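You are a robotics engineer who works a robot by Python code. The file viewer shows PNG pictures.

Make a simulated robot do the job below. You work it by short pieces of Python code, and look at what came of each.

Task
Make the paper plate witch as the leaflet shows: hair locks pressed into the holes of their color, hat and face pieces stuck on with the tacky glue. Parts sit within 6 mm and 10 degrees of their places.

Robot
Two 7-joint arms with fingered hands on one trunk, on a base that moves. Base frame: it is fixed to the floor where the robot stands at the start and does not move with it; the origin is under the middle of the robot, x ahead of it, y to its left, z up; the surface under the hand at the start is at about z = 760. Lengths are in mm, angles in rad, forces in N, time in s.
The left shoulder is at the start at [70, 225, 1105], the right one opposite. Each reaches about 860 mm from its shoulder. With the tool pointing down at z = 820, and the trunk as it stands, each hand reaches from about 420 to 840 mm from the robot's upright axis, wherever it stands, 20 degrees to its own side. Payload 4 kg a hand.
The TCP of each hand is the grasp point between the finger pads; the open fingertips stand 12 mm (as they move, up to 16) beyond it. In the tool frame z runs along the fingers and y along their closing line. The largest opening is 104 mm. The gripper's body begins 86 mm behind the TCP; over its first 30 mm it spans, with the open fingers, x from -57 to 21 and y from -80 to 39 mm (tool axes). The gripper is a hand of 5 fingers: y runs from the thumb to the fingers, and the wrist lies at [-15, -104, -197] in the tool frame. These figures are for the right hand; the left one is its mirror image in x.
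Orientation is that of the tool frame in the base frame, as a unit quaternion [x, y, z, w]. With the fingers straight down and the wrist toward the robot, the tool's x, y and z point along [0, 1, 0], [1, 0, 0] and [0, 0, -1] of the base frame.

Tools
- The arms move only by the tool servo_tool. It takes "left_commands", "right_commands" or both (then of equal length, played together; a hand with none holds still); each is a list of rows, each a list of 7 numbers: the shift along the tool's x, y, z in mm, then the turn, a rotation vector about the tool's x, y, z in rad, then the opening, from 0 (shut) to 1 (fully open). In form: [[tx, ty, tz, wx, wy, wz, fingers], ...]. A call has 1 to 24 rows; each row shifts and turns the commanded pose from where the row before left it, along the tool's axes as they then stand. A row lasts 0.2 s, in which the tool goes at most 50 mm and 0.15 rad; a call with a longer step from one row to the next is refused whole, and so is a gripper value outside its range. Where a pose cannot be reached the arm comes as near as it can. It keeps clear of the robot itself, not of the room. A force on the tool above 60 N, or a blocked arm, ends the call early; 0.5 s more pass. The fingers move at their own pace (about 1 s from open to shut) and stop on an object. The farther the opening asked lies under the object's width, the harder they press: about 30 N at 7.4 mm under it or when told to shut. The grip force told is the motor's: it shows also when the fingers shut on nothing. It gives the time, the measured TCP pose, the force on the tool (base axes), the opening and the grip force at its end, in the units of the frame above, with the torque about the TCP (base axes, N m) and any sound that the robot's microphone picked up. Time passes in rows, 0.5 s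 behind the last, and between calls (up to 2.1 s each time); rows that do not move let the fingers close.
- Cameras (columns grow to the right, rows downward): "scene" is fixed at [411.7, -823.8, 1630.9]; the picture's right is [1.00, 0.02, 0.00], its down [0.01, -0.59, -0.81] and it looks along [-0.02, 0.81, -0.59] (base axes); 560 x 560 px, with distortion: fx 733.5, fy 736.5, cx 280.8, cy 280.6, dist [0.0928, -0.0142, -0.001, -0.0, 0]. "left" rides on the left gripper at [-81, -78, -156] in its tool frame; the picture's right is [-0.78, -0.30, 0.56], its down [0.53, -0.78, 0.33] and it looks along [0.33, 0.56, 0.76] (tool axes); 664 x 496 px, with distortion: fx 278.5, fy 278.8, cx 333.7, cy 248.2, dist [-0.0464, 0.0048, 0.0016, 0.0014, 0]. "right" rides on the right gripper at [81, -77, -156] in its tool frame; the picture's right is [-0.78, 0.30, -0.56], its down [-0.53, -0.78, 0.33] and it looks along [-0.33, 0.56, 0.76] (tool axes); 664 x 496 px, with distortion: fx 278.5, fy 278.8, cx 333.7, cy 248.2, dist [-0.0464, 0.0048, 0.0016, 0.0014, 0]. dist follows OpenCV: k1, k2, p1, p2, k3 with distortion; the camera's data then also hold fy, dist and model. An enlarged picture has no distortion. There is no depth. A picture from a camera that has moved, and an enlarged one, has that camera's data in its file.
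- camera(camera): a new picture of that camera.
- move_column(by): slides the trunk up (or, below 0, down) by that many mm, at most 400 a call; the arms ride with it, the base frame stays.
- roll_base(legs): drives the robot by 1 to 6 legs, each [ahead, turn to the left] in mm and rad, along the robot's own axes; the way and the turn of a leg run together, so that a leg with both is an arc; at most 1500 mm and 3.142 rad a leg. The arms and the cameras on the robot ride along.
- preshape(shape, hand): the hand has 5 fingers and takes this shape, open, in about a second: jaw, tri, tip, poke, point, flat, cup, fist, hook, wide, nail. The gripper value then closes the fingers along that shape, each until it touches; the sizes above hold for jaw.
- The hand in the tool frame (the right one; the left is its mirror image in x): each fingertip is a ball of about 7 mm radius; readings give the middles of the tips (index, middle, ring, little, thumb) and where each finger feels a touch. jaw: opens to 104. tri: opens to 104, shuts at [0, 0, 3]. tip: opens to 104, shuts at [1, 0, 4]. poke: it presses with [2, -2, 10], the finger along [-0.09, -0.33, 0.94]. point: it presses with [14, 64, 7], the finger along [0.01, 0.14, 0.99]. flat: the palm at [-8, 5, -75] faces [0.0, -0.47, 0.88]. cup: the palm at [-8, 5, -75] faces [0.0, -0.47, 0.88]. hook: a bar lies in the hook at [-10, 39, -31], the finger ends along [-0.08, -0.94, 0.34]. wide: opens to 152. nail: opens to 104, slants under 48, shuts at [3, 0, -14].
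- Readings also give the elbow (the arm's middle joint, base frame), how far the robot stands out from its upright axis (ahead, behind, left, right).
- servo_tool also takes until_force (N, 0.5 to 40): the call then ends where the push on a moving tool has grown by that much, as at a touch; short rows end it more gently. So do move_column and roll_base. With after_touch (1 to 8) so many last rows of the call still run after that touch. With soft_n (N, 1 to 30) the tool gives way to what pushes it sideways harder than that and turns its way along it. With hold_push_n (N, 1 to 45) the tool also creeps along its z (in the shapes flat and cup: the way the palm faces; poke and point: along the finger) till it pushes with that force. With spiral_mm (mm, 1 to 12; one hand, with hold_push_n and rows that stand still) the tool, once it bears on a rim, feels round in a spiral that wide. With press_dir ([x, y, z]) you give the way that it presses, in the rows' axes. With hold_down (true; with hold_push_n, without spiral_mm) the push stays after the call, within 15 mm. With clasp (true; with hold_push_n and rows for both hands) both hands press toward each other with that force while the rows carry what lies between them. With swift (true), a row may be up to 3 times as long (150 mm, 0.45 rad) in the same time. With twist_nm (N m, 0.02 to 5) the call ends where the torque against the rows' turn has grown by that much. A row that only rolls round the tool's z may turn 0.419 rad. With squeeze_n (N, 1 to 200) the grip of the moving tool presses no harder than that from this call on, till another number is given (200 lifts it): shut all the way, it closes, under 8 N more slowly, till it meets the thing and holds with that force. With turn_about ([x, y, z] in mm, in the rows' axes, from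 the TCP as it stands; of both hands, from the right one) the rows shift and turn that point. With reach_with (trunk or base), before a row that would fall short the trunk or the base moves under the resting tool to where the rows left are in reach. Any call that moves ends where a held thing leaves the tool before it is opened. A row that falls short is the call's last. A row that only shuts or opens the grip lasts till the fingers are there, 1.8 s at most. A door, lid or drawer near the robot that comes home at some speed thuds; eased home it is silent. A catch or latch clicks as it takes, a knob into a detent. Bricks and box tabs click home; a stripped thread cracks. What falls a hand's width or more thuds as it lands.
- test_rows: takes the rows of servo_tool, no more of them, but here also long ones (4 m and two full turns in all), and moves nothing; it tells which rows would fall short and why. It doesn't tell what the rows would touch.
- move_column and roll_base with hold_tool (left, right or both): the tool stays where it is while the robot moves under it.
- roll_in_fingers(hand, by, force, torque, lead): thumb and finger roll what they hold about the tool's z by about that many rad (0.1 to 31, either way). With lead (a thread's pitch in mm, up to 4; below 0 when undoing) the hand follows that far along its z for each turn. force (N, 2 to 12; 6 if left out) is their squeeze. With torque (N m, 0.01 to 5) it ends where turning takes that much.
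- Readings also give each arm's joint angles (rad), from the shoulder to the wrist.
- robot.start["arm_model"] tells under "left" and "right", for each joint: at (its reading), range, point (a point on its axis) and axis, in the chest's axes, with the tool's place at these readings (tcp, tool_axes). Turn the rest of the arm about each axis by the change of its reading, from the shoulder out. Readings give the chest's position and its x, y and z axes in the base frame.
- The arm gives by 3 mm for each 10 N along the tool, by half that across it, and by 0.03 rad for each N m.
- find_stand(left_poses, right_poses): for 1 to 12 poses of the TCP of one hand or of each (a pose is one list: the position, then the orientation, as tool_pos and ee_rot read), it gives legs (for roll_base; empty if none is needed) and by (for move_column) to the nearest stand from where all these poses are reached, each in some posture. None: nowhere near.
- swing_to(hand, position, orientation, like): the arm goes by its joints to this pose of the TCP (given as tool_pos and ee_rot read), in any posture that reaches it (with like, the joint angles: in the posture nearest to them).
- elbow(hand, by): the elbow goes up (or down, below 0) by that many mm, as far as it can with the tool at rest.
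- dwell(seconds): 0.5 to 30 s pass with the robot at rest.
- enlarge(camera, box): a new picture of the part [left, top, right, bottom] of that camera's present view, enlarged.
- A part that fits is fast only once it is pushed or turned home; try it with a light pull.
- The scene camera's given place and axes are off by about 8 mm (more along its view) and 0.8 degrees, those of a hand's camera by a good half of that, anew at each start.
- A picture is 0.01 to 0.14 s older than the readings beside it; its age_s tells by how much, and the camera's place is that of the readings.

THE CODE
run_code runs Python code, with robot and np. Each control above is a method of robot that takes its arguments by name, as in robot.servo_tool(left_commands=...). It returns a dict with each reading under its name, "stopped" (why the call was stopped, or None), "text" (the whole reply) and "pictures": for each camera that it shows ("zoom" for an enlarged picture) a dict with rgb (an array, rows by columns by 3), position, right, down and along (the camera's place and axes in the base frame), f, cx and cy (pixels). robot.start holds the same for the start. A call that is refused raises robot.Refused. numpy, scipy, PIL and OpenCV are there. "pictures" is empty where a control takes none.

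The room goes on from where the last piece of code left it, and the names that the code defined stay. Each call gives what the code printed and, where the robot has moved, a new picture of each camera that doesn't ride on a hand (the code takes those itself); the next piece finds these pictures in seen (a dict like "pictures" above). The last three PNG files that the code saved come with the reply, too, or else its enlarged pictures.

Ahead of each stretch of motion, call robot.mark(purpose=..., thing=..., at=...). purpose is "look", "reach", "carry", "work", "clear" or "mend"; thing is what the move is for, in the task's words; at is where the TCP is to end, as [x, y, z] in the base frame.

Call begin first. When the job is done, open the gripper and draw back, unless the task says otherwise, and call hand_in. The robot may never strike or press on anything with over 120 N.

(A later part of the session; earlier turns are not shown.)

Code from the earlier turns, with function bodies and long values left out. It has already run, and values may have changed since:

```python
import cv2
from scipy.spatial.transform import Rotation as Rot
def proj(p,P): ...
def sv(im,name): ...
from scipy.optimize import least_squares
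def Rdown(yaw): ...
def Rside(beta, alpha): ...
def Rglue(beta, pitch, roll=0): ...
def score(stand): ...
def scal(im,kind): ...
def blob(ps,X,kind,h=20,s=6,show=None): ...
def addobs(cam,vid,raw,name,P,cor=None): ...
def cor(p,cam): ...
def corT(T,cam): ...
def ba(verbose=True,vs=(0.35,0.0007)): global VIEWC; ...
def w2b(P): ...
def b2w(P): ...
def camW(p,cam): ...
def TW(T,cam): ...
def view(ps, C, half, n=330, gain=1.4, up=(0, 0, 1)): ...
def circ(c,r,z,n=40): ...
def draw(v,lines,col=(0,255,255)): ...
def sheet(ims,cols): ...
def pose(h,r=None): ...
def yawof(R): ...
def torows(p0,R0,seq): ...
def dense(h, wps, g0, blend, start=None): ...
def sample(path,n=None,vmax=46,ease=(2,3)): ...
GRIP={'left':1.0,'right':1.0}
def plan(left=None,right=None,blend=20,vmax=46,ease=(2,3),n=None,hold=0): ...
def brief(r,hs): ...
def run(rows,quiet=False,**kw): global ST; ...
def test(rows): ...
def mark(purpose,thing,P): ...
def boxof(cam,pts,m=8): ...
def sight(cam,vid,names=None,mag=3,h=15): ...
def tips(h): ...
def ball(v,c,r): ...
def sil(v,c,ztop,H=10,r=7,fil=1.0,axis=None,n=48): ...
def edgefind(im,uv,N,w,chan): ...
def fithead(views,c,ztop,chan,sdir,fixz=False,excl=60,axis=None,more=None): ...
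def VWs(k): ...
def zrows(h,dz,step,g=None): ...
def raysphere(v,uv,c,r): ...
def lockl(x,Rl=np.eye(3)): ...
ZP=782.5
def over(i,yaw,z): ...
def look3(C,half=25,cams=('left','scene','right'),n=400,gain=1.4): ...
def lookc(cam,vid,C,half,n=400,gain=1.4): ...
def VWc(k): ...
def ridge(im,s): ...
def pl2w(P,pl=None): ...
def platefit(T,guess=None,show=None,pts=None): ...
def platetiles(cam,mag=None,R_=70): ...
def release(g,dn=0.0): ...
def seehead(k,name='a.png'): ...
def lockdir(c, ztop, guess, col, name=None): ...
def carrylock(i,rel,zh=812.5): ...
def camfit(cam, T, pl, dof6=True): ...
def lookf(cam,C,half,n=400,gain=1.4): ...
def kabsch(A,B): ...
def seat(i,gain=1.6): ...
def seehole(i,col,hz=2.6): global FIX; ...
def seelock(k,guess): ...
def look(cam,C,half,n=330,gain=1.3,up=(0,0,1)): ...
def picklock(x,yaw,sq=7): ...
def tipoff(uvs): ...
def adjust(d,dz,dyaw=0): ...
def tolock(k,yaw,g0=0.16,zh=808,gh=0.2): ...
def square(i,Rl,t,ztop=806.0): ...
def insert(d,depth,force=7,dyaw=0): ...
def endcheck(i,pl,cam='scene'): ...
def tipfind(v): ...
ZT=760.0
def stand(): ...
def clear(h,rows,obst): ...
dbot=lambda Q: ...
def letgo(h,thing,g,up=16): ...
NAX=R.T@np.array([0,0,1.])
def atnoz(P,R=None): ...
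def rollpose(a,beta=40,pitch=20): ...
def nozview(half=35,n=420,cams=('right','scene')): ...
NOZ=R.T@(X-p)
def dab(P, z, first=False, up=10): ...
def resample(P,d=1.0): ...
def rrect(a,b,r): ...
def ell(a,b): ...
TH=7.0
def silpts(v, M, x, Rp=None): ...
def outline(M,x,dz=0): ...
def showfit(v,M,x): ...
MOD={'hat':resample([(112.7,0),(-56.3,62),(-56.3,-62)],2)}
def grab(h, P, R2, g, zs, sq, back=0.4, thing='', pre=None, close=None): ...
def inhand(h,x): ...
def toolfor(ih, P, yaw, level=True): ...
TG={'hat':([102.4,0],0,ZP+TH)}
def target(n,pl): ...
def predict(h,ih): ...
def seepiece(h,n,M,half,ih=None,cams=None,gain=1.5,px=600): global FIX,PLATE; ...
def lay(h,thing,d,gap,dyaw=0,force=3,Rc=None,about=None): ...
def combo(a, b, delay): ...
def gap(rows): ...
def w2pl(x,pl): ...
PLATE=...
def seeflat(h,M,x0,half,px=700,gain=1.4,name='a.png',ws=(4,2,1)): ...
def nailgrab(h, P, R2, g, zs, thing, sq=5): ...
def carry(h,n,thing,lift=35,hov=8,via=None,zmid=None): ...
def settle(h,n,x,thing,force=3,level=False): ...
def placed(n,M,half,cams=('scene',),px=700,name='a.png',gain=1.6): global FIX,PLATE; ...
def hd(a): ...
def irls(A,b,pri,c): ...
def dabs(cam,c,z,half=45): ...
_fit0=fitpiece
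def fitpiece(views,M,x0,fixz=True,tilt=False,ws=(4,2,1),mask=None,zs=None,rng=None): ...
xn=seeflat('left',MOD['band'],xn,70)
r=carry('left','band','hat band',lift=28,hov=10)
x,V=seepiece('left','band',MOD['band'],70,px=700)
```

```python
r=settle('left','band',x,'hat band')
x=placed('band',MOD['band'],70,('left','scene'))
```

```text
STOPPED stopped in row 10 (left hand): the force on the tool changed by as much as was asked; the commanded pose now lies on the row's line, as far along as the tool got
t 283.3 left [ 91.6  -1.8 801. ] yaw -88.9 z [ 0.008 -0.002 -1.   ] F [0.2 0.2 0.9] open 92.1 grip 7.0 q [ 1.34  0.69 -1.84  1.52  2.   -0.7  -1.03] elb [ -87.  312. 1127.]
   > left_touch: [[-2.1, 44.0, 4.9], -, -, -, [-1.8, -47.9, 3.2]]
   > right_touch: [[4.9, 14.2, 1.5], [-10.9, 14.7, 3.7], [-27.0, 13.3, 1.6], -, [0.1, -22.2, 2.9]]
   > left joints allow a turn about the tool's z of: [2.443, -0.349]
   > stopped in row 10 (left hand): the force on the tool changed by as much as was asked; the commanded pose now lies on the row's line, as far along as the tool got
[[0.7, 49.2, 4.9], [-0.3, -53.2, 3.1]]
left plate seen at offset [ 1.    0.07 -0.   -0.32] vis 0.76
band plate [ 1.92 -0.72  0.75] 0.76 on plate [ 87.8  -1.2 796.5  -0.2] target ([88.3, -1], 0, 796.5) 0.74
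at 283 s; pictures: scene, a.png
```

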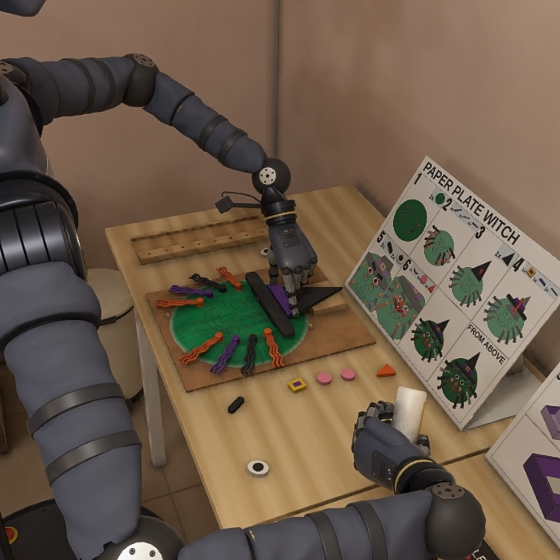

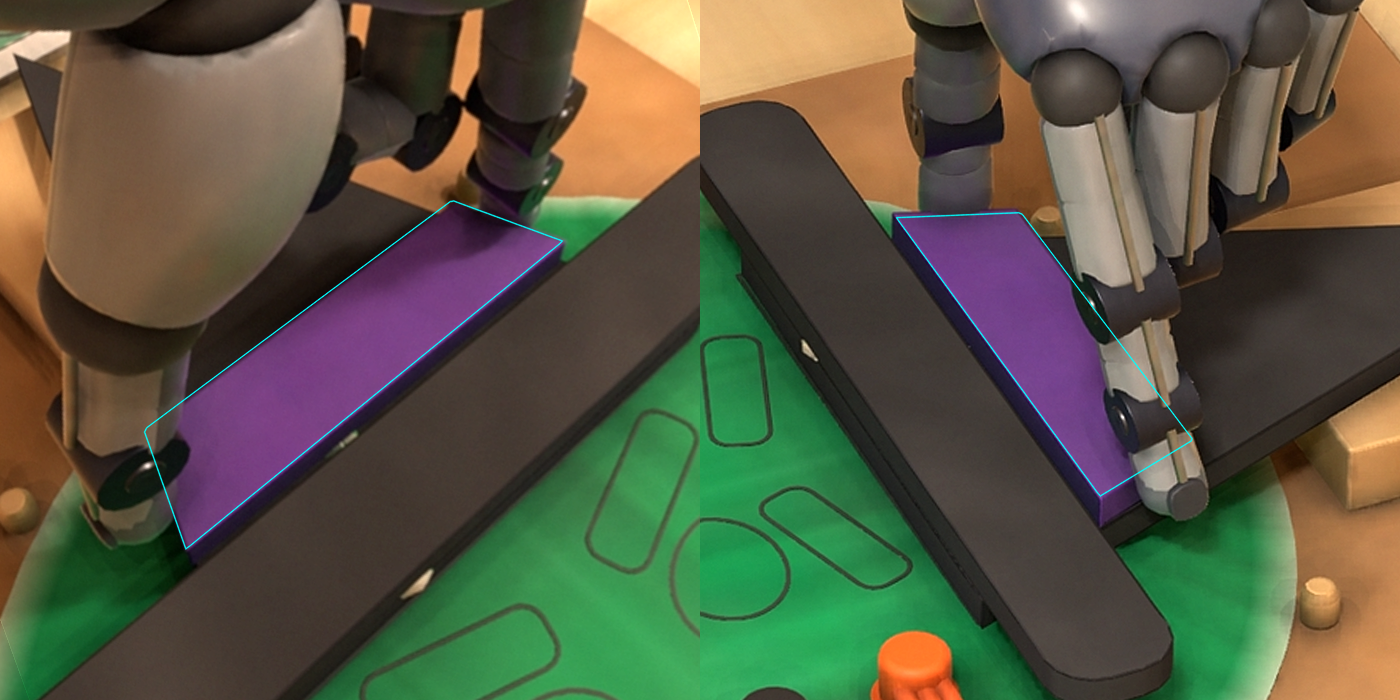

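```python
letgo('left','hat band',1.0,20)
def botlines(tip,ax):
    a=np.cross(ax,[0,0,1.]); a/=np.linalg.norm(a); b=np.cross(ax,a); t=np.linspace(0,6.283,40)[:,None]
    return [tip-ax*d+r*(a*np.cos(t)+b*np.sin(t)) for d,r in [(0,1.6),(24,4.5),(27,10),(38,10),(51,19),(119.5,19),(121.5,17)]]
p,R=pose('right'); V=[look('right',p+R@np.array([35,-3,-8]),45,600),look('scene',p+R@np.array([-10,-3,0]),80,600),look('left',p+R@np.array([-5,-3,0]),80,600)]
sv(sheet([draw(v,botlines(p+R@NOZ,R@NAX)) for v in V],3),'a.png')
```

```text
at 287 s; pictures: scene, a.png
```

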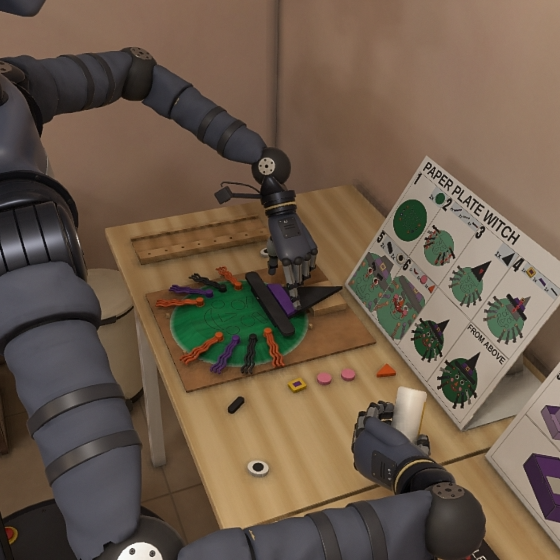

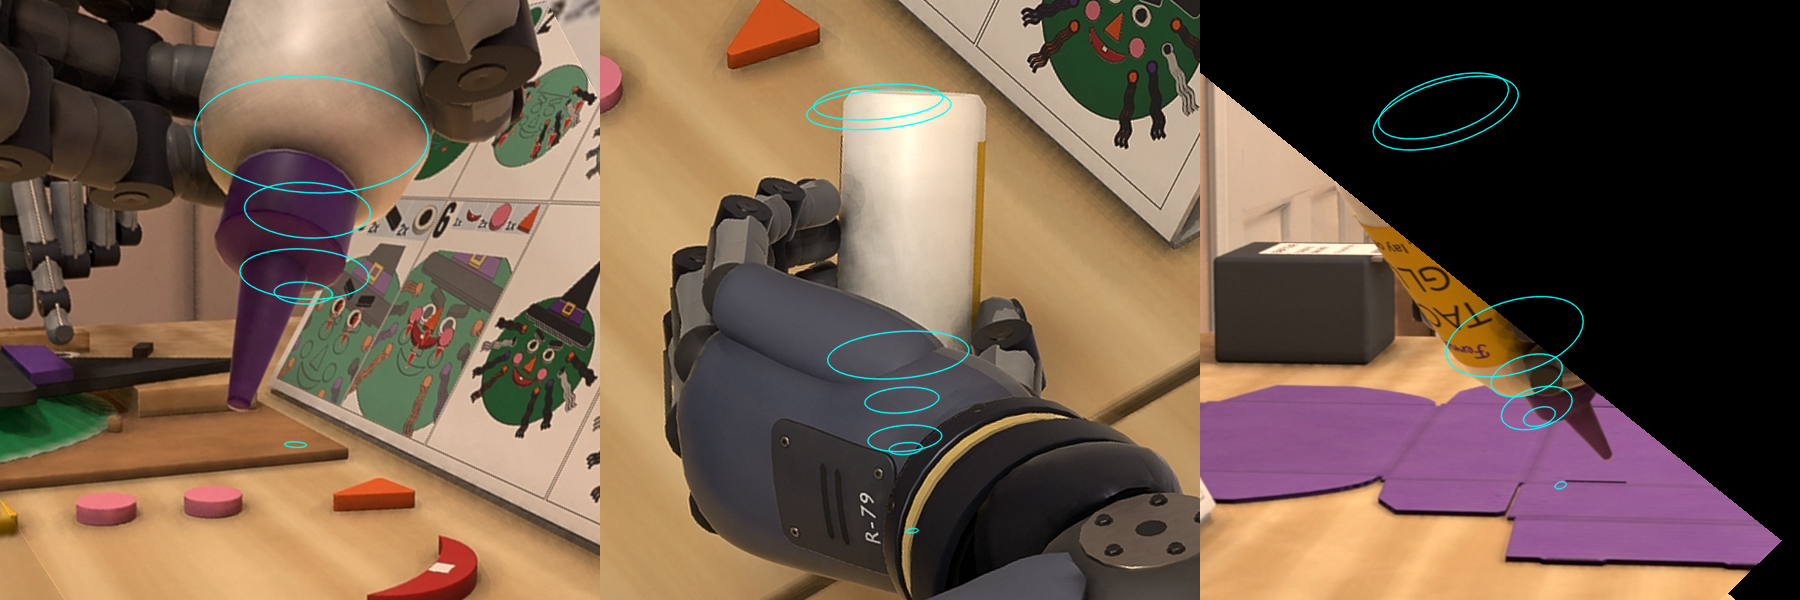

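```python
def fitbottle(obs):
    p,R=pose('right')
    def res(z):
        ax=np.array([1,z[3],z[4]]); ax/=np.linalg.norm(ax); r=[]
        for v,uv,d,sg in obs:
            X=p+R@(z[:3]-ax*d); r+=list((proj(v,X)-uv)/(v['f']/np.linalg.norm(X-v['position']))/sg)
        c=z[:3]-ax*z[0]/ax[0]; r+=[(c[1]+3.3)/0.7,(c[2]-1.5)/2.0,ax[1]/0.03]; return r
    o=least_squares(res,np.r_[NOZ,0,-0.2]); z=o.x; ax=np.array([1,z[3],z[4]]); print(np.round(o.fun,1)); return z[:3],ax/np.linalg.norm(ax)
NOZ,NAX=fitbottle([(V[0],(240,406),0,0.4),(V[0],(282,243),27,0.7),(V[2],(407,457),0,2.5),(V[1],(315,99),121.5,1.5)])
print(NOZ.round(1),NAX.round(3),np.degrees(np.arcsin(-NAX[2])))
sv(sheet([draw(v,botlines(p+R@NOZ,R@NAX)) for v in V],3),'a.png')
for pi,ro in [(20,-10),(16,-10),(14,-14),(22,-5)]:
    Rg=Rglue(40,pi,ro); print(pi,ro,'tilt',np.degrees(np.arccos(-(Rg@NAX)[2])).round(1),'camera over tip',(Rg@(np.array([81,-77,-156])-NOZ))[2].round(1))
```

```text
[-0.  -0.6  0.2  1.7 -0.4 -0.8 -0.6 -0.4 -0.1 -1.1  1.1]
[ 53.4  -1.4 -22.9] [ 0.922  0.034 -0.385] 22.628743002900023
20 -10 tilt 43.3 camera over tip 32.3
16 -10 tilt 39.4 camera over tip 23.2
14 -14 tilt 38.4 camera over tip 24.0
22 -5 tilt 44.7 camera over tip 30.5
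at 287 s; pictures: a.png
```

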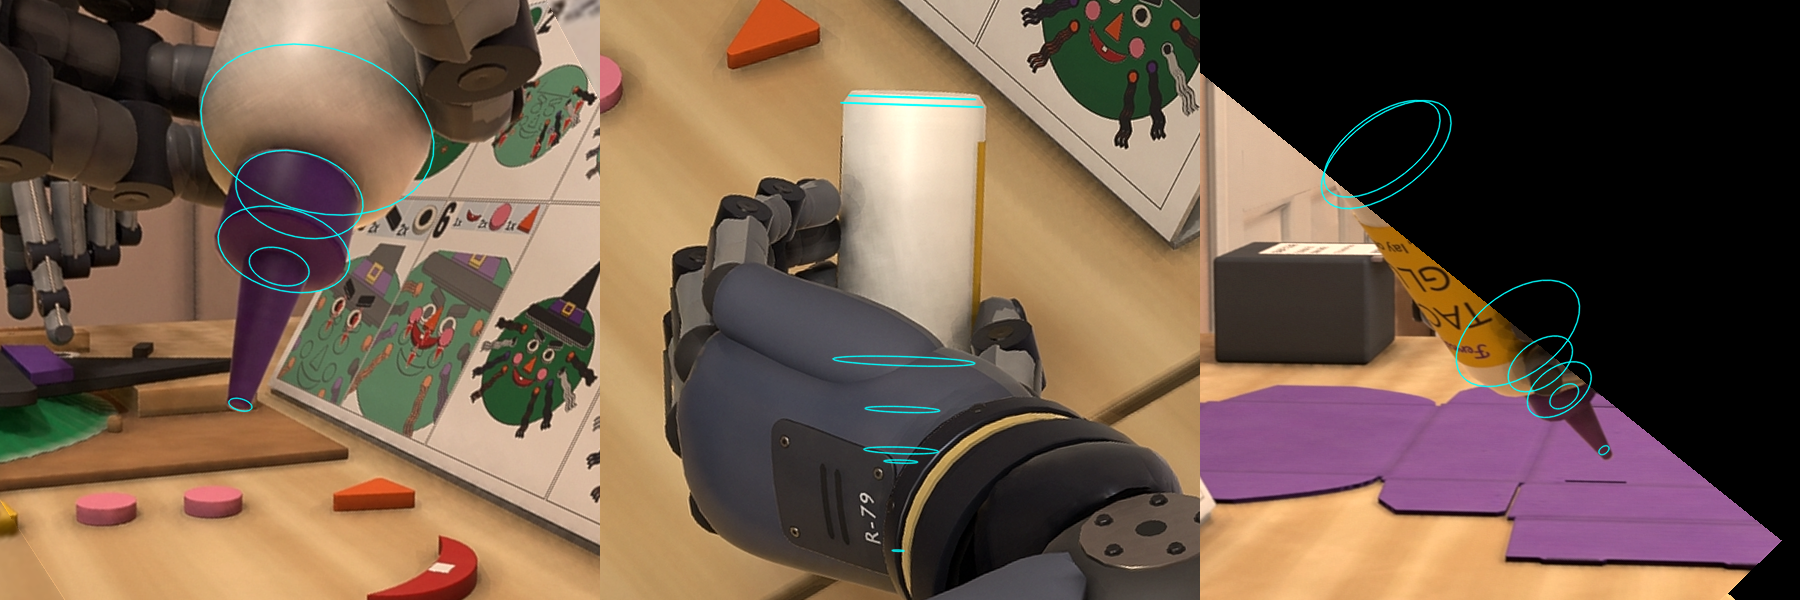

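```python
RG=Rglue(52,20,-10)
mark('reach','buckle',(-30,230,870))
r=robot.preshape(shape='tip',hand='left'); ST=r; GRIP['left']=1.0
p,R=pose('left'); WAIT=np.array([-20,240,870.])
a=plan(left=[(p+[-5,30,40],R,0.9),(WAIT,Rdown(-75),0.33)],blend=20,vmax=46)
D=np.r_[pl2w([88,-1]),ZP+2*TH]
b=plan(right=[(atnoz(D+[0,0,45]),RG,0),(atnoz(D+[0,0,10]),RG,0)],blend=20,ease=(2,3),hold=1)
rows=combo(a,b,0); print(len(rows['left']),gap(rows)); test(rows)
mark('carry','tacky glue',atnoz(D+[0,0,10]))
r=run(rows,squeeze_n=26)
p,R=pose('right'); V=[look('right',p+R@np.array([40,-3,-15]),40,600),look('left',p+R@np.array([30,-3,-10]),60,600)]
sv(sheet([draw(v,botlines(p+R@NOZ,R@NAX)) for v in V],2),'a.png')
```

```text
15 [379. 361. 350. 341. 332. 326. 315. 294. 262. 220. 179. 146. 138. 140.
 140.]
test: every row is in reach
left fingertips at the last pose, as now bent (base frame): [[263.0, 430.0, 867.0], [233.0, 483.0, 917.0], [244.0, 496.0, 926.0], [251.0, 504.0, 932.0], [191.0, 522.0, 869.0]]
right fingertips at the last pose, as now bent (base frame): [[406.0, 343.0, 838.0], [404.0, 351.0, 854.0], [403.0, 353.0, 871.0], [403.0, 346.0, 890.0], [450.0, 336.0, 852.0]]
t 291.4 left [-18.8 238.7 867.8] yaw -75.0 z [ 0.002 -0.002 -1.   ] F [-0.2  0.5 -0.1] open 33.0 grip 0.1 q [ 1.38  1.5  -1.78  1.89  2.08 -0.86 -1.24] elb [-303.  443. 1186.]
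t 291.4 right [106.9  37.6 846.8] yaw 145.1 z [ 0.582  0.737 -0.343] F [ 0.4 -0.7 -0.4] open 21.6 grip 25.5 q [ 0.59  0.16 -0.85  1.37 -1.61  0.94  0.53] elb [-154. -370.  933.]
   > right_touch: [[5.6, 15.9, 2.0], [-11.7, 15.1, 2.9], [-25.9, 14.2, 0.8], -, [0.4, -20.7, 3.7]]
   > left joints allow a turn about the tool's z of: [2.618, -0.698]
   > right joints allow a turn about the tool's z of: [1.571, -2.793]
at 291 s; pictures: scene, a.png
```

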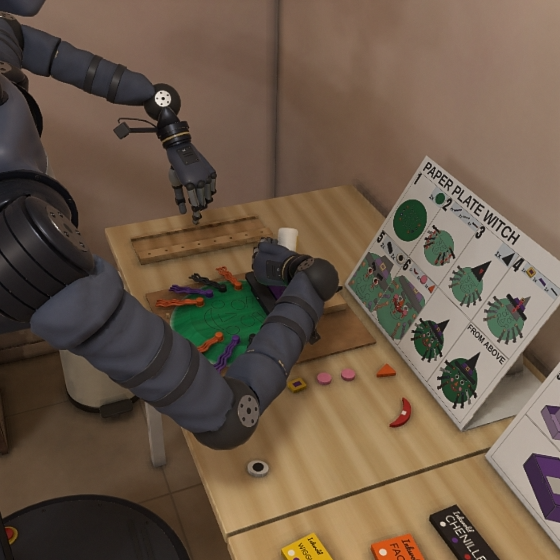

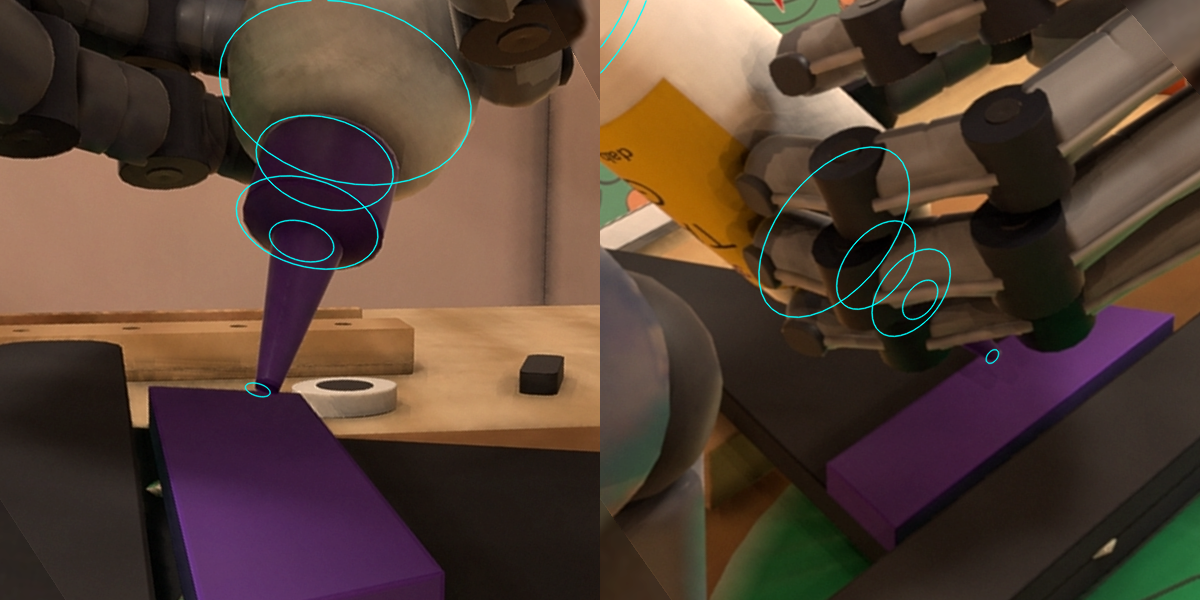

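```python
NOZ=NOZ+[0,-1.3,0]; ZN=0.0
def dab(P,z,up=9,clear_=None):
    p,R=pose('right'); t=p+R@NOZ; T=np.r_[P,z+ZN]
    mark('work','tacky glue',atnoz(T))
    if np.linalg.norm(t[:2]-P)>5:
        hi=max(t[2],z+up,clear_ or 0); wps=([(p+[0,0,hi-t[2]],RG,0)] if hi-t[2]>2 else [])+[(atnoz(np.r_[P,hi]),RG,0),(atnoz(T+[0,0,5]),RG,0)]
        r=run(plan(right=wps,blend=5,vmax=30,ease=(1,1.5)),quiet=True); p,R=pose('right')
    h=(p+R@NOZ)[2]-T[2]; hs=[x_ for x_ in (6.5,4,2.5) if x_<h-1]+list(np.arange(1.4,-6,-1.1))
    rows=torows(p,R,[(atnoz(T+[0,0,k]),RG,0) for k in hs]); d=RG.T@np.array([0,0,1.]); rows+=[[*map(float,d*up),0,0,0,0]]
    r=run({'right':rows},quiet=True,until_force=1.4,after_touch=1); p,R=pose('right')
    print('dab',np.round(P,1),'tip now',(p+R@NOZ).round(1),[l for l in r['text'].split('\n') if 'a touch' in l or 'heard' in l],len(rows)); return r
def dabview(Ps,z,half=35):
    C=np.r_[np.mean(Ps,0),z+4]; p,R=pose('right'); V=[look(c,C,half,600,1.4) for c in ('right','left')]
    sv(sheet([draw(v,[circ(P,4,z) for P in Ps]+(botlines(p+R@NOZ,R@NAX)[:3] if i==0 else [])) for i,v in enumerate(V)],2),'a.png'); return V
dab(D[:2],D[2]); V=dabview([D[:2]],D[2])
```

```text
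dab [89.9 -0.6] tip now [ 89.9  -2.9 805.1] ['a touch in row 9; it went on from row 11'] 11
at 294 s; pictures: scene, a.png
```

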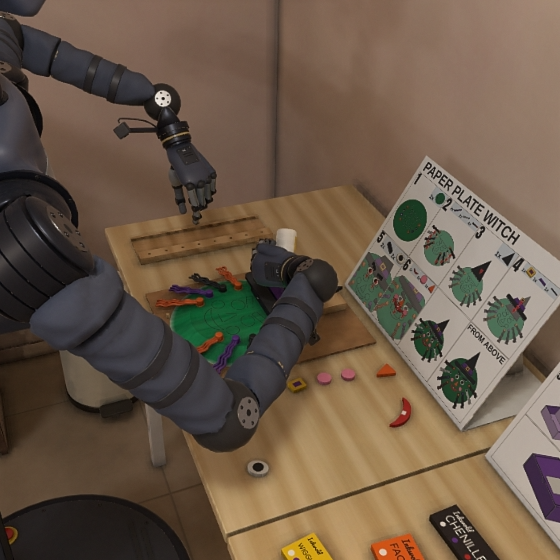

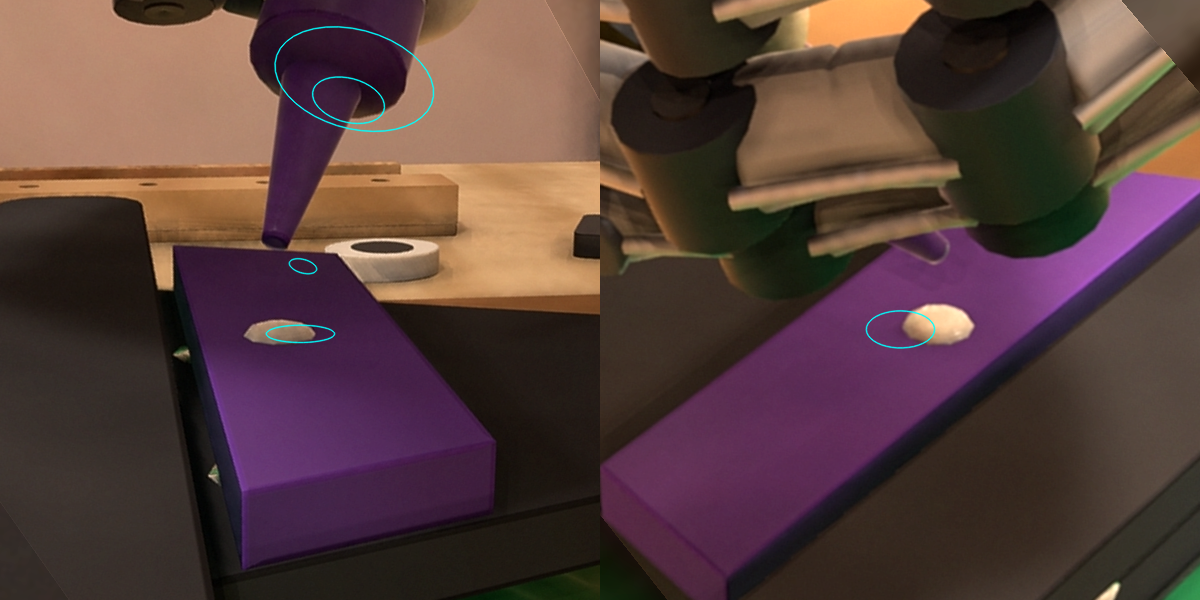

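```python
NOZ,NAX=fitbottle([(V[0],(276,240),0,0.4),(V[0],(330,54),27,0.8),(V[1],(338,250),0,2.5)]); print(NOZ.round(1),NAX.round(3),np.degrees(np.arcsin(-NAX[2])))
def upright(beta):
    R=Rside(beta,np.degrees(np.arcsin(-NAX[2]))); a=R@NAX; rv=np.cross(a,[0,0,1.]); return Rot.from_rotvec(rv).as_matrix()@R
RU=upright(40); HOME=np.array([44.5,-373.7,881.5]); ph=HOME+[0,0,15]-RU@NOZ
p,R=pose('right')
b=plan(right=[(p+[-10,-40,70],Rglue(46,20,-5),0),((60,-190,935),rollpose(100,42,22),0),((50,-340,925),rollpose(20,40,26),0),(ph+[0,0,35],RU,0),(ph,RU,0)],blend=25,vmax=48,ease=(2,3))
v=look('scene',(35,-197,764),30,500); xk,q=fitpiece([v],MOD['buckle'],(35,-197,767,-82)); print(xk.round(1),q); sv(showfit(v,MOD['buckle'],xk),'a.png')
hov=np.r_[xk[:2],797]; a=plan(left=[(hov+[0,60,60],Rdown(xk[3]),0.32),(hov,Rdown(xk[3]),0.32)],blend=25,ease=(2,3.5),hold=1)
rows=combo(b,a,len(b['right'])-len(a['left'])+1); print(len(rows['left']),gap(rows)); test(rows); print(clear('right',rows['right'],lambda Q:Q[:,2]-ZT))
```

```text
[ 0.  -0.5  0.7  1.4 -0.  -0.5  0.6 -1.4  1. ]
[ 50.7  -1.2 -26.5] [ 0.895  0.029 -0.444] 26.3889135175765
[  35.7 -197.4  767.   -81.2   -0.    -0. ] 0.98
28 [142. 156. 179. 196. 214. 232. 252. 272. 293. 315. 337. 359. 381. 401.
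 399. 375. 340. 306. 273. 241. 209. 180. 151. 127. 119. 106.  97.  97.]
test: every row is in reach
left fingertips at the last pose, as now bent (base frame): [[463.0, 74.0, 795.0], [456.0, 103.0, 846.0], [468.0, 114.0, 854.0], [477.0, 121.0, 860.0], [437.0, 116.0, 796.0]]
right fingertips at the last pose, as now bent (base frame): [[550.0, -65.0, 842.0], [549.0, -72.0, 829.0], [543.0, -82.0, 815.0], [530.0, -95.0, 806.0], [510.0, -49.0, 837.0]]
[ 87. 121. 134. 127. 121. 117. 115. 116. 118. 123. 120. 119. 119. 118.
 117. 118. 119. 122. 125. 130. 135. 140. 142. 120.  93.  64.  51.  51.]
at 294 s; pictures: scene, a.png
```

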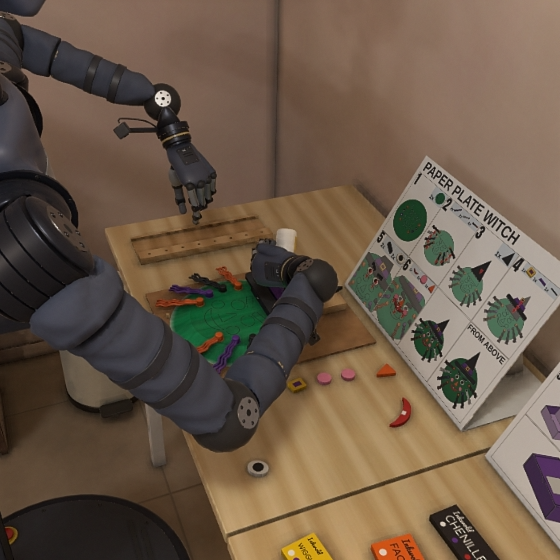

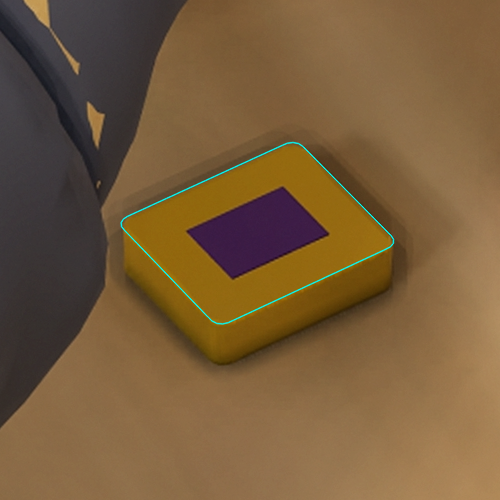

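```python
mark('mend','tacky glue',ph)
r=run(rows)
xk=seeflat('left',MOD['buckle'],xk,30,500)
p,R=pose('right'); V=[look('right',p+R@np.array([30,-3,-12]),45,600),look('scene',p+R@np.array([-5,-3,0]),80,600)]
sv(sheet([draw(v,botlines(p+R@NOZ,R@NAX+[1e-4,0,0])) for v in V],2),'b.png')
```

```text
t 300.8 right [  47.7 -374.2  839.7] yaw -50.0 z [ 0.693  0.568 -0.445] F [-0.9  0.3 -1.8] open 21.6 grip 26.2 q [-0.47  0.51 -0.05  2.12 -0.26 -0.45  2.  ] elb [-459. -493.  931.]
t 300.8 left [  34.5 -197.9  798.8] yaw -81.2 z [-0.005  0.005 -1.   ] F [ 0.3 -0.4 -1. ] open 33.0 grip 0.1 q [ 1.29  0.28 -1.84  1.59  1.31 -0.6  -0.04] elb [ -39.  192. 1102.]
   > right_touch: [[5.1, 14.8, 1.7], [-12.4, 15.2, 2.4], [-27.3, 13.9, 0.8], -, [-0.6, -21.1, 2.4]]
   > left joints allow a turn about the tool's z of: [1.92, -2.793]
   > right joints allow a turn about the tool's z of: [2.269, -5.411]
piece [  33.7 -198.1  767.   -81.3] 0.89 in tool [-0.7  0.2 31.8]
at 301 s; pictures: scene, a.png, b.png
```

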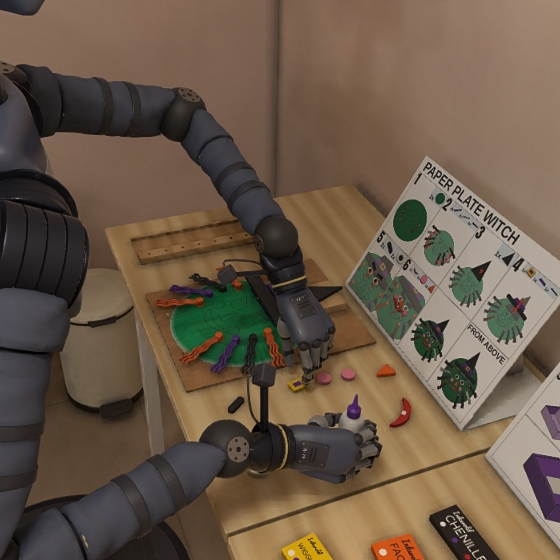

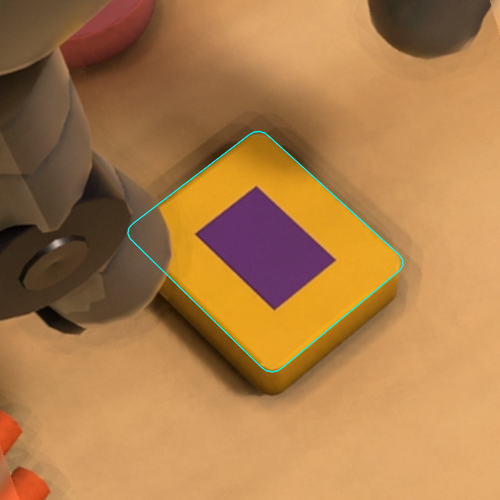

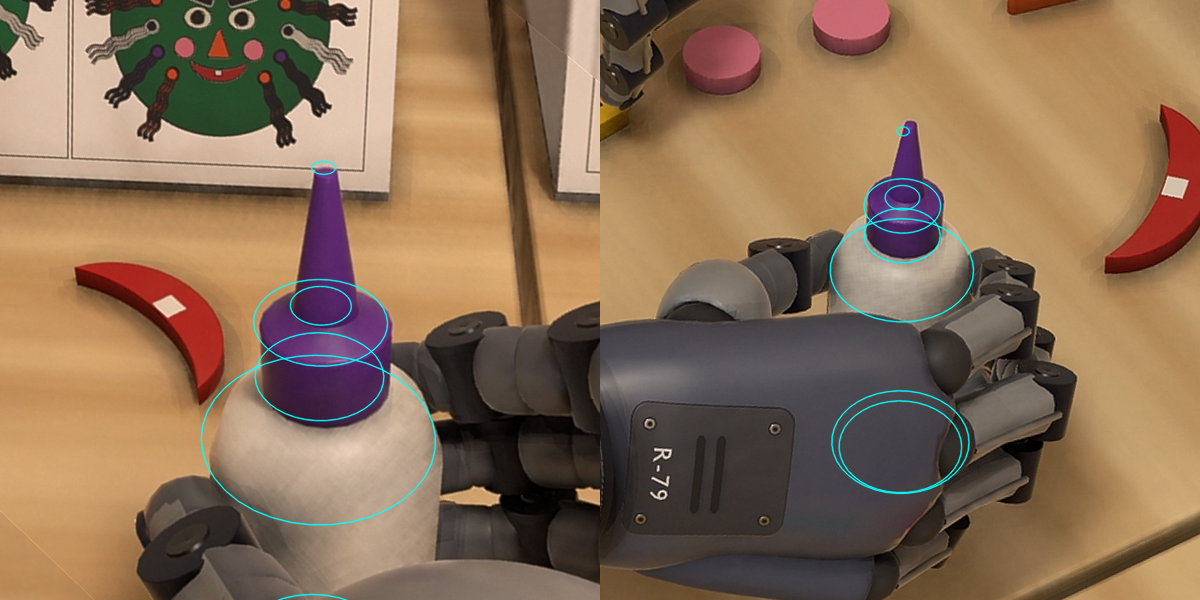

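```python
def tipgrab(h,P,R2,g,thing,sq=5,zs=772.3,push=2.5,lift=12):
    p,R=pose(h); off=np.array([-0.3 if h=='left' else 0.3,-0.3,0]); t=np.r_[P[:2],0]-R2@off; mark('reach',thing,t+[0,0,zs])
    n=max(1,int(np.ceil(Rot.from_matrix(R.T@R2).magnitude()/0.12))); rv=Rot.from_matrix(R.T@R2).as_rotvec()
    if p[2]>zs+19 or n>1:
        run(plan(**{h:[(t+[0,0,zs+12],R2,g)]},vmax=25,blend=5,ease=(1,2)),quiet=True); p,R=pose(h)
    seq=[(t+[0,0,z],R2,g) for z in zs+np.array([8,4.5,2.5,1,-0.5,-2,-3.5,-5,-6.5]) if z<p[2]-1]
    r=run({h:torows(p,R,seq)},quiet=True,until_force=2)
    r=run({h:[[0,0,0,0,0,0,0]]*2},squeeze_n=sq,hold_push_n=push); print(np.array(r[h+'_fingertips'])[[0,4]].tolist())
    if lift:
        p,R=pose(h); mark('carry',thing,p+[0,0,lift]); r=run({h:zrows(h,lift,lift/3)+[[0,0,0,0,0,0,0]]}); print(np.array(r[h+'_fingertips'])[[0,4]].tolist())
    return r
def seeheld(h,M,x0,half,cams=None,px=500,gain=1.5,name='a.png'):
    V=[look(c,np.array(x0[:3])-[0,0,3],half,px,gain) for c in (cams or [h,'scene'])]
    x,q=fitpiece(V,M,x0,False,True,ws=(3,),zs=0.3); p,R=pose(h); print('held',x.round(1),q,'in tool',(R.T@(x[:3]-p)).round(1)); sv(sheet([showfit(v,M,x) for v in V],len(V)),name); return x
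r=tipgrab('left',xk,Rdown(xk[3]),0.32,'buckle')
p,R=pose('left'); x=seeheld('left',MOD['buckle'],np.r_[p[:2],p[2]-5.5,xk[3]],30)
```

```text
STOPPED stopped in row 6 (left hand): the force on the tool changed by as much as was asked; the commanded pose now lies on the row's line, as far along as the tool got
t 304.7 left [  33.9 -198.8  772.3] yaw -81.2 z [ 0.004 -0.    -1.   ] F [-0.5 -0.7  1.8] open 14.6 grip 5.3 q [ 1.25  0.27 -1.85  1.55  1.28 -0.57 -0.05] elb [ -41.  187. 1083.]
   > left_mean force: [-0.15, -0.01, 1.83]
   > left_touch: [[-0.2, 10.1, 6.3], -, -, -, [0.0, -12.1, 6.9]]
   > right_mean force: [0.33, 0.08, -0.94]
   > right_touch: [[4.4, 14.2, 2.2], [-11.8, 15.5, 2.9], [-27.2, 14.4, 1.6], -, [-1.6, -21.3, 3.0]]
   > left joints allow a turn about the tool's z of: [1.745, -2.269]
[[0.0, 14.7, 3.5], [0.3, -16.3, 3.3]]
t 305.8 left [  34.3 -198.6  783.8] yaw -81.2 z [ 0.004 -0.    -1.   ] F [ 1.   0.2 -0.7] open 12.3 grip 4.7 q [ 1.27  0.28 -1.84  1.58  1.28 -0.59 -0.04] elb [ -40.  190. 1090.]
   > left_touch: [[0.1, 5.6, 4.9], -, -, -, [4.7, -15.2, 10.9]]
   > right_touch: [[5.9, 12.8, 1.5], [-10.6, 16.1, 4.1], [-26.9, 14.2, 2.2], -, [-0.6, -21.1, 2.9]]
   > left joints allow a turn about the tool's z of: [1.92, -2.793]
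[[-0.9, 11.5, 3.8], [-0.1, -13.1, 3.1]]
held [  34.8 -197.6  776.6  -78.8   -0.9    1. ] 0.43 in tool [ 0.5 -0.9  7.2]
at 306 s; pictures: scene, a.png
```

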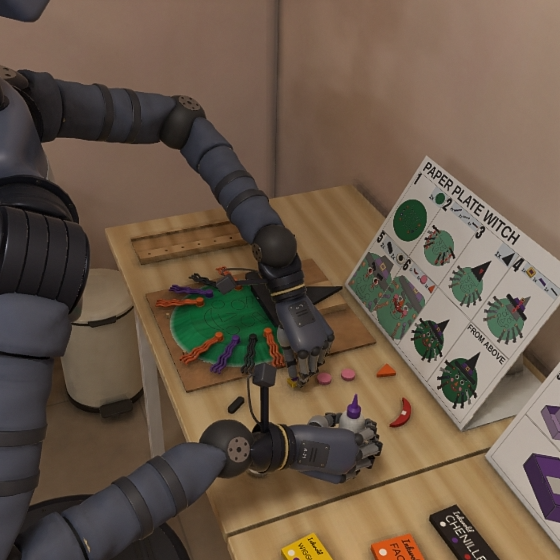

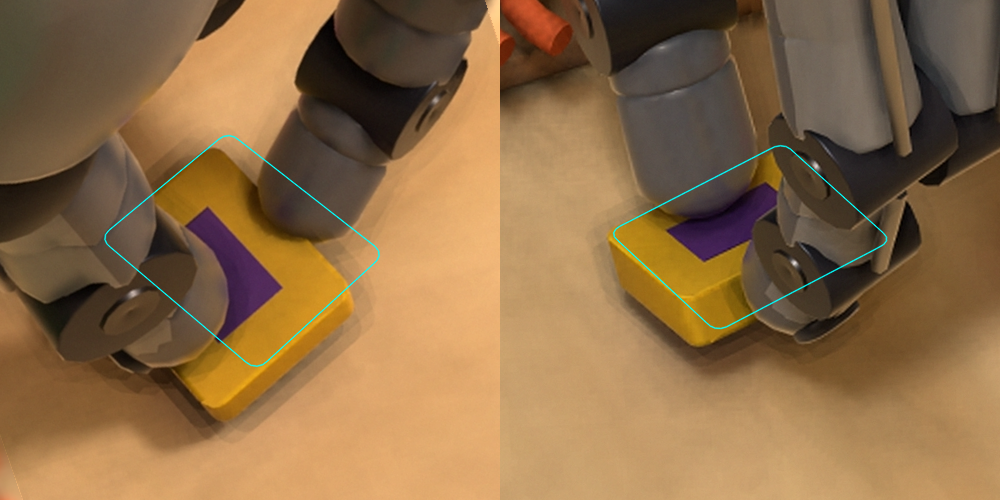

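```python
p,R=pose('left'); mark('mend','buckle',p-[0,0,8])
r=run({'left':zrows('left',-12,1.5)+[[0,0,-0.3,0,0,0,0],[0,0,0,0,0,0,0.33],[0,0,-12,0,0,0,0.33]]},until_force=1.2,after_touch=3)
r=robot.preshape(shape='nail',hand='left'); ST=r; GRIP['left']=1.0
xk=seeflat('left',MOD['buckle'],np.r_[xk[:2],767,xk[3]],30,500,ws=(6,))
```

```text
t 309.6 left [  35.3 -197.7  790.5] yaw -81.2 z [ 0.006 -0.001 -1.   ] F [ 0.5  0.3 -0.2] open 35.0 grip 0.0 q [ 1.28  0.28 -1.83  1.59  1.28 -0.6  -0.04] elb [ -39.  191. 1090.]
   > right_touch: [[6.0, 13.6, 3.1], [-9.4, 15.0, 2.5], [-27.0, 13.4, 1.8], -, [-0.2, -21.5, 3.1]]
   > left joints allow a turn about the tool's z of: [1.92, -2.793]
   > a touch in row 7; it went on from row 9
piece [  35.7 -195.3  767.   -86.3] 0.98 in tool [ 0.8 -2.8 23.9]
at 311 s; pictures: scene, a.png
```

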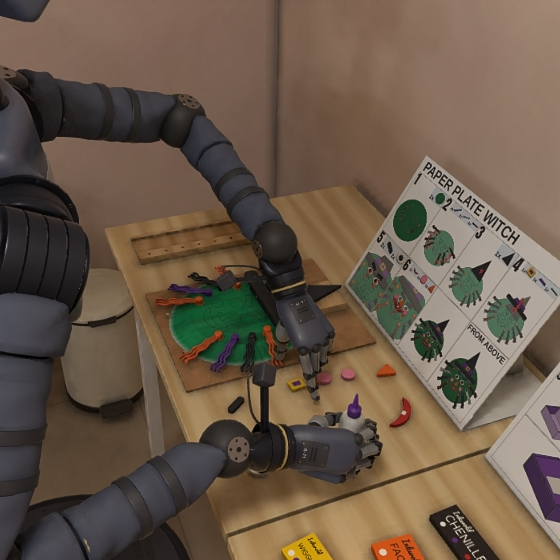

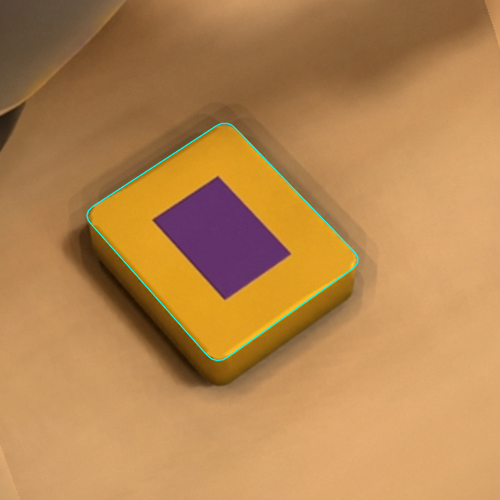

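```python
def nailshallow(h,P,R2,g,thing,zt,sq=5,lift=12):
    p,R=pose(h); off=np.array([-1.8 if h=='left' else 1.8,-0.8,0]); t=np.r_[P[:2],0]-R2@off; mark('reach',thing,t+[0,0,zt])
    rows=plan(**{h:[(t+[0,0,max(zt+16,p[2]-10)],R2,g),(t+[0,0,zt+7],R2,g)]},vmax=12,blend=4,ease=(1,1.5)) if p[2]>zt+17 else None
    if rows: run(rows,quiet=True); p,R=pose(h)
    r=run({h:torows(p,R,[(t+[0,0,zt+k],R2,g) for k in (3,1,0)])},until_force=2)
    r=run({h:[[0,0,0,0,0,0,0]]*2},squeeze_n=sq); print(np.array(r[h+'_fingertips'])[[0,4]].tolist())
    if lift:
        p,R=pose(h); mark('carry',thing,p+[0,0,lift]); r=run({h:zrows(h,lift,lift/3)+[[0,0,0,0,0,0,0]]}); print(np.array(r[h+'_fingertips'])[[0,4]].tolist())
    return r
p,R=pose('left'); r=run({'left':torows(p,R,[(np.r_[xk[:2]+[3.5,0],783],Rdown(-89),0.28)])+[[0,0,0,0,0,0,0.28]]*2},quiet=True)
r=nailshallow('left',xk[:2]+[1.5,0],Rdown(-89),0.28,'buckle',756.5)
p,R=pose('left'); x=seeheld('left',MOD['buckle'],np.r_[xk[:2],p[2]+10,-87],30)
```

```text
t 313.6 left [  39.6 -197.   758.7] yaw -88.6 z [ 0.007  0.003 -1.   ] F [-0.8 -0.2  0.1] open 28.2 grip 0.0 q [ 1.22  0.25 -1.83  1.45  1.5  -0.59 -0.41] elb [ -43.  181. 1071.]
   > right_touch: [[5.0, 15.7, 2.1], [-11.6, 15.0, 3.3], [-26.9, 12.7, 2.2], -, [-0.1, -21.2, 2.6]]
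   > left joints allow a turn about the tool's z of: [1.571, 0.0]
t 315.1 left [  39.9 -197.3  759.1] yaw -88.6 z [ 0.007  0.003 -1.   ] F [-0.1  0.9  2.3] open 15.9 grip 4.7 q [ 1.22  0.25 -1.83  1.45  1.5  -0.59 -0.41] elb [ -43.  181. 1071.]
   > left_mean force: [0.24, 0.06, 0.71]
   > left_touch: [[-1.2, 9.5, -7.9], -, -, -, [0.3, -11.0, -6.6]]
   > right_mean force: [0.1, -0.22, -0.89]
   > right_touch: [[4.5, 13.4, 2.3], [-11.1, 15.0, 3.0], [-27.2, 14.4, 2.0], -, [-0.3, -20.7, 2.7]]
   > left joints allow a turn about the tool's z of: [1.571, 0.0]
[[-3.2, 15.5, -12.6], [-3.0, -17.5, -14.8]]
t 316.1 left [  39.4 -196.1  769.5] yaw -88.6 z [ 0.007  0.003 -1.   ] F [ 0.4 -0.7  0.9] open 15.9 grip 4.3 q [ 1.25  0.26 -1.84  1.48  1.51 -0.59 -0.38] elb [ -38.  182. 1082.]
   > left_touch: [[0.2, 10.7, -7.8], -, -, -, [1.0, -12.8, -8.0]]
   > right_touch: [[5.7, 13.8, 1.1], [-10.6, 15.3, 3.3], [-27.1, 14.0, 2.3], -, [0.0, -21.3, 2.9]]
   > left joints allow a turn about the tool's z of: [1.571, 0.0]
[[-3.2, 15.5, -12.6], [-3.0, -17.5, -14.8]]
held [  34.4 -195.2  777.3  -89.    -0.7    1.5] 0.64 in tool [-5.  -1.  -7.8]
at 316 s; pictures: scene, a.png
```

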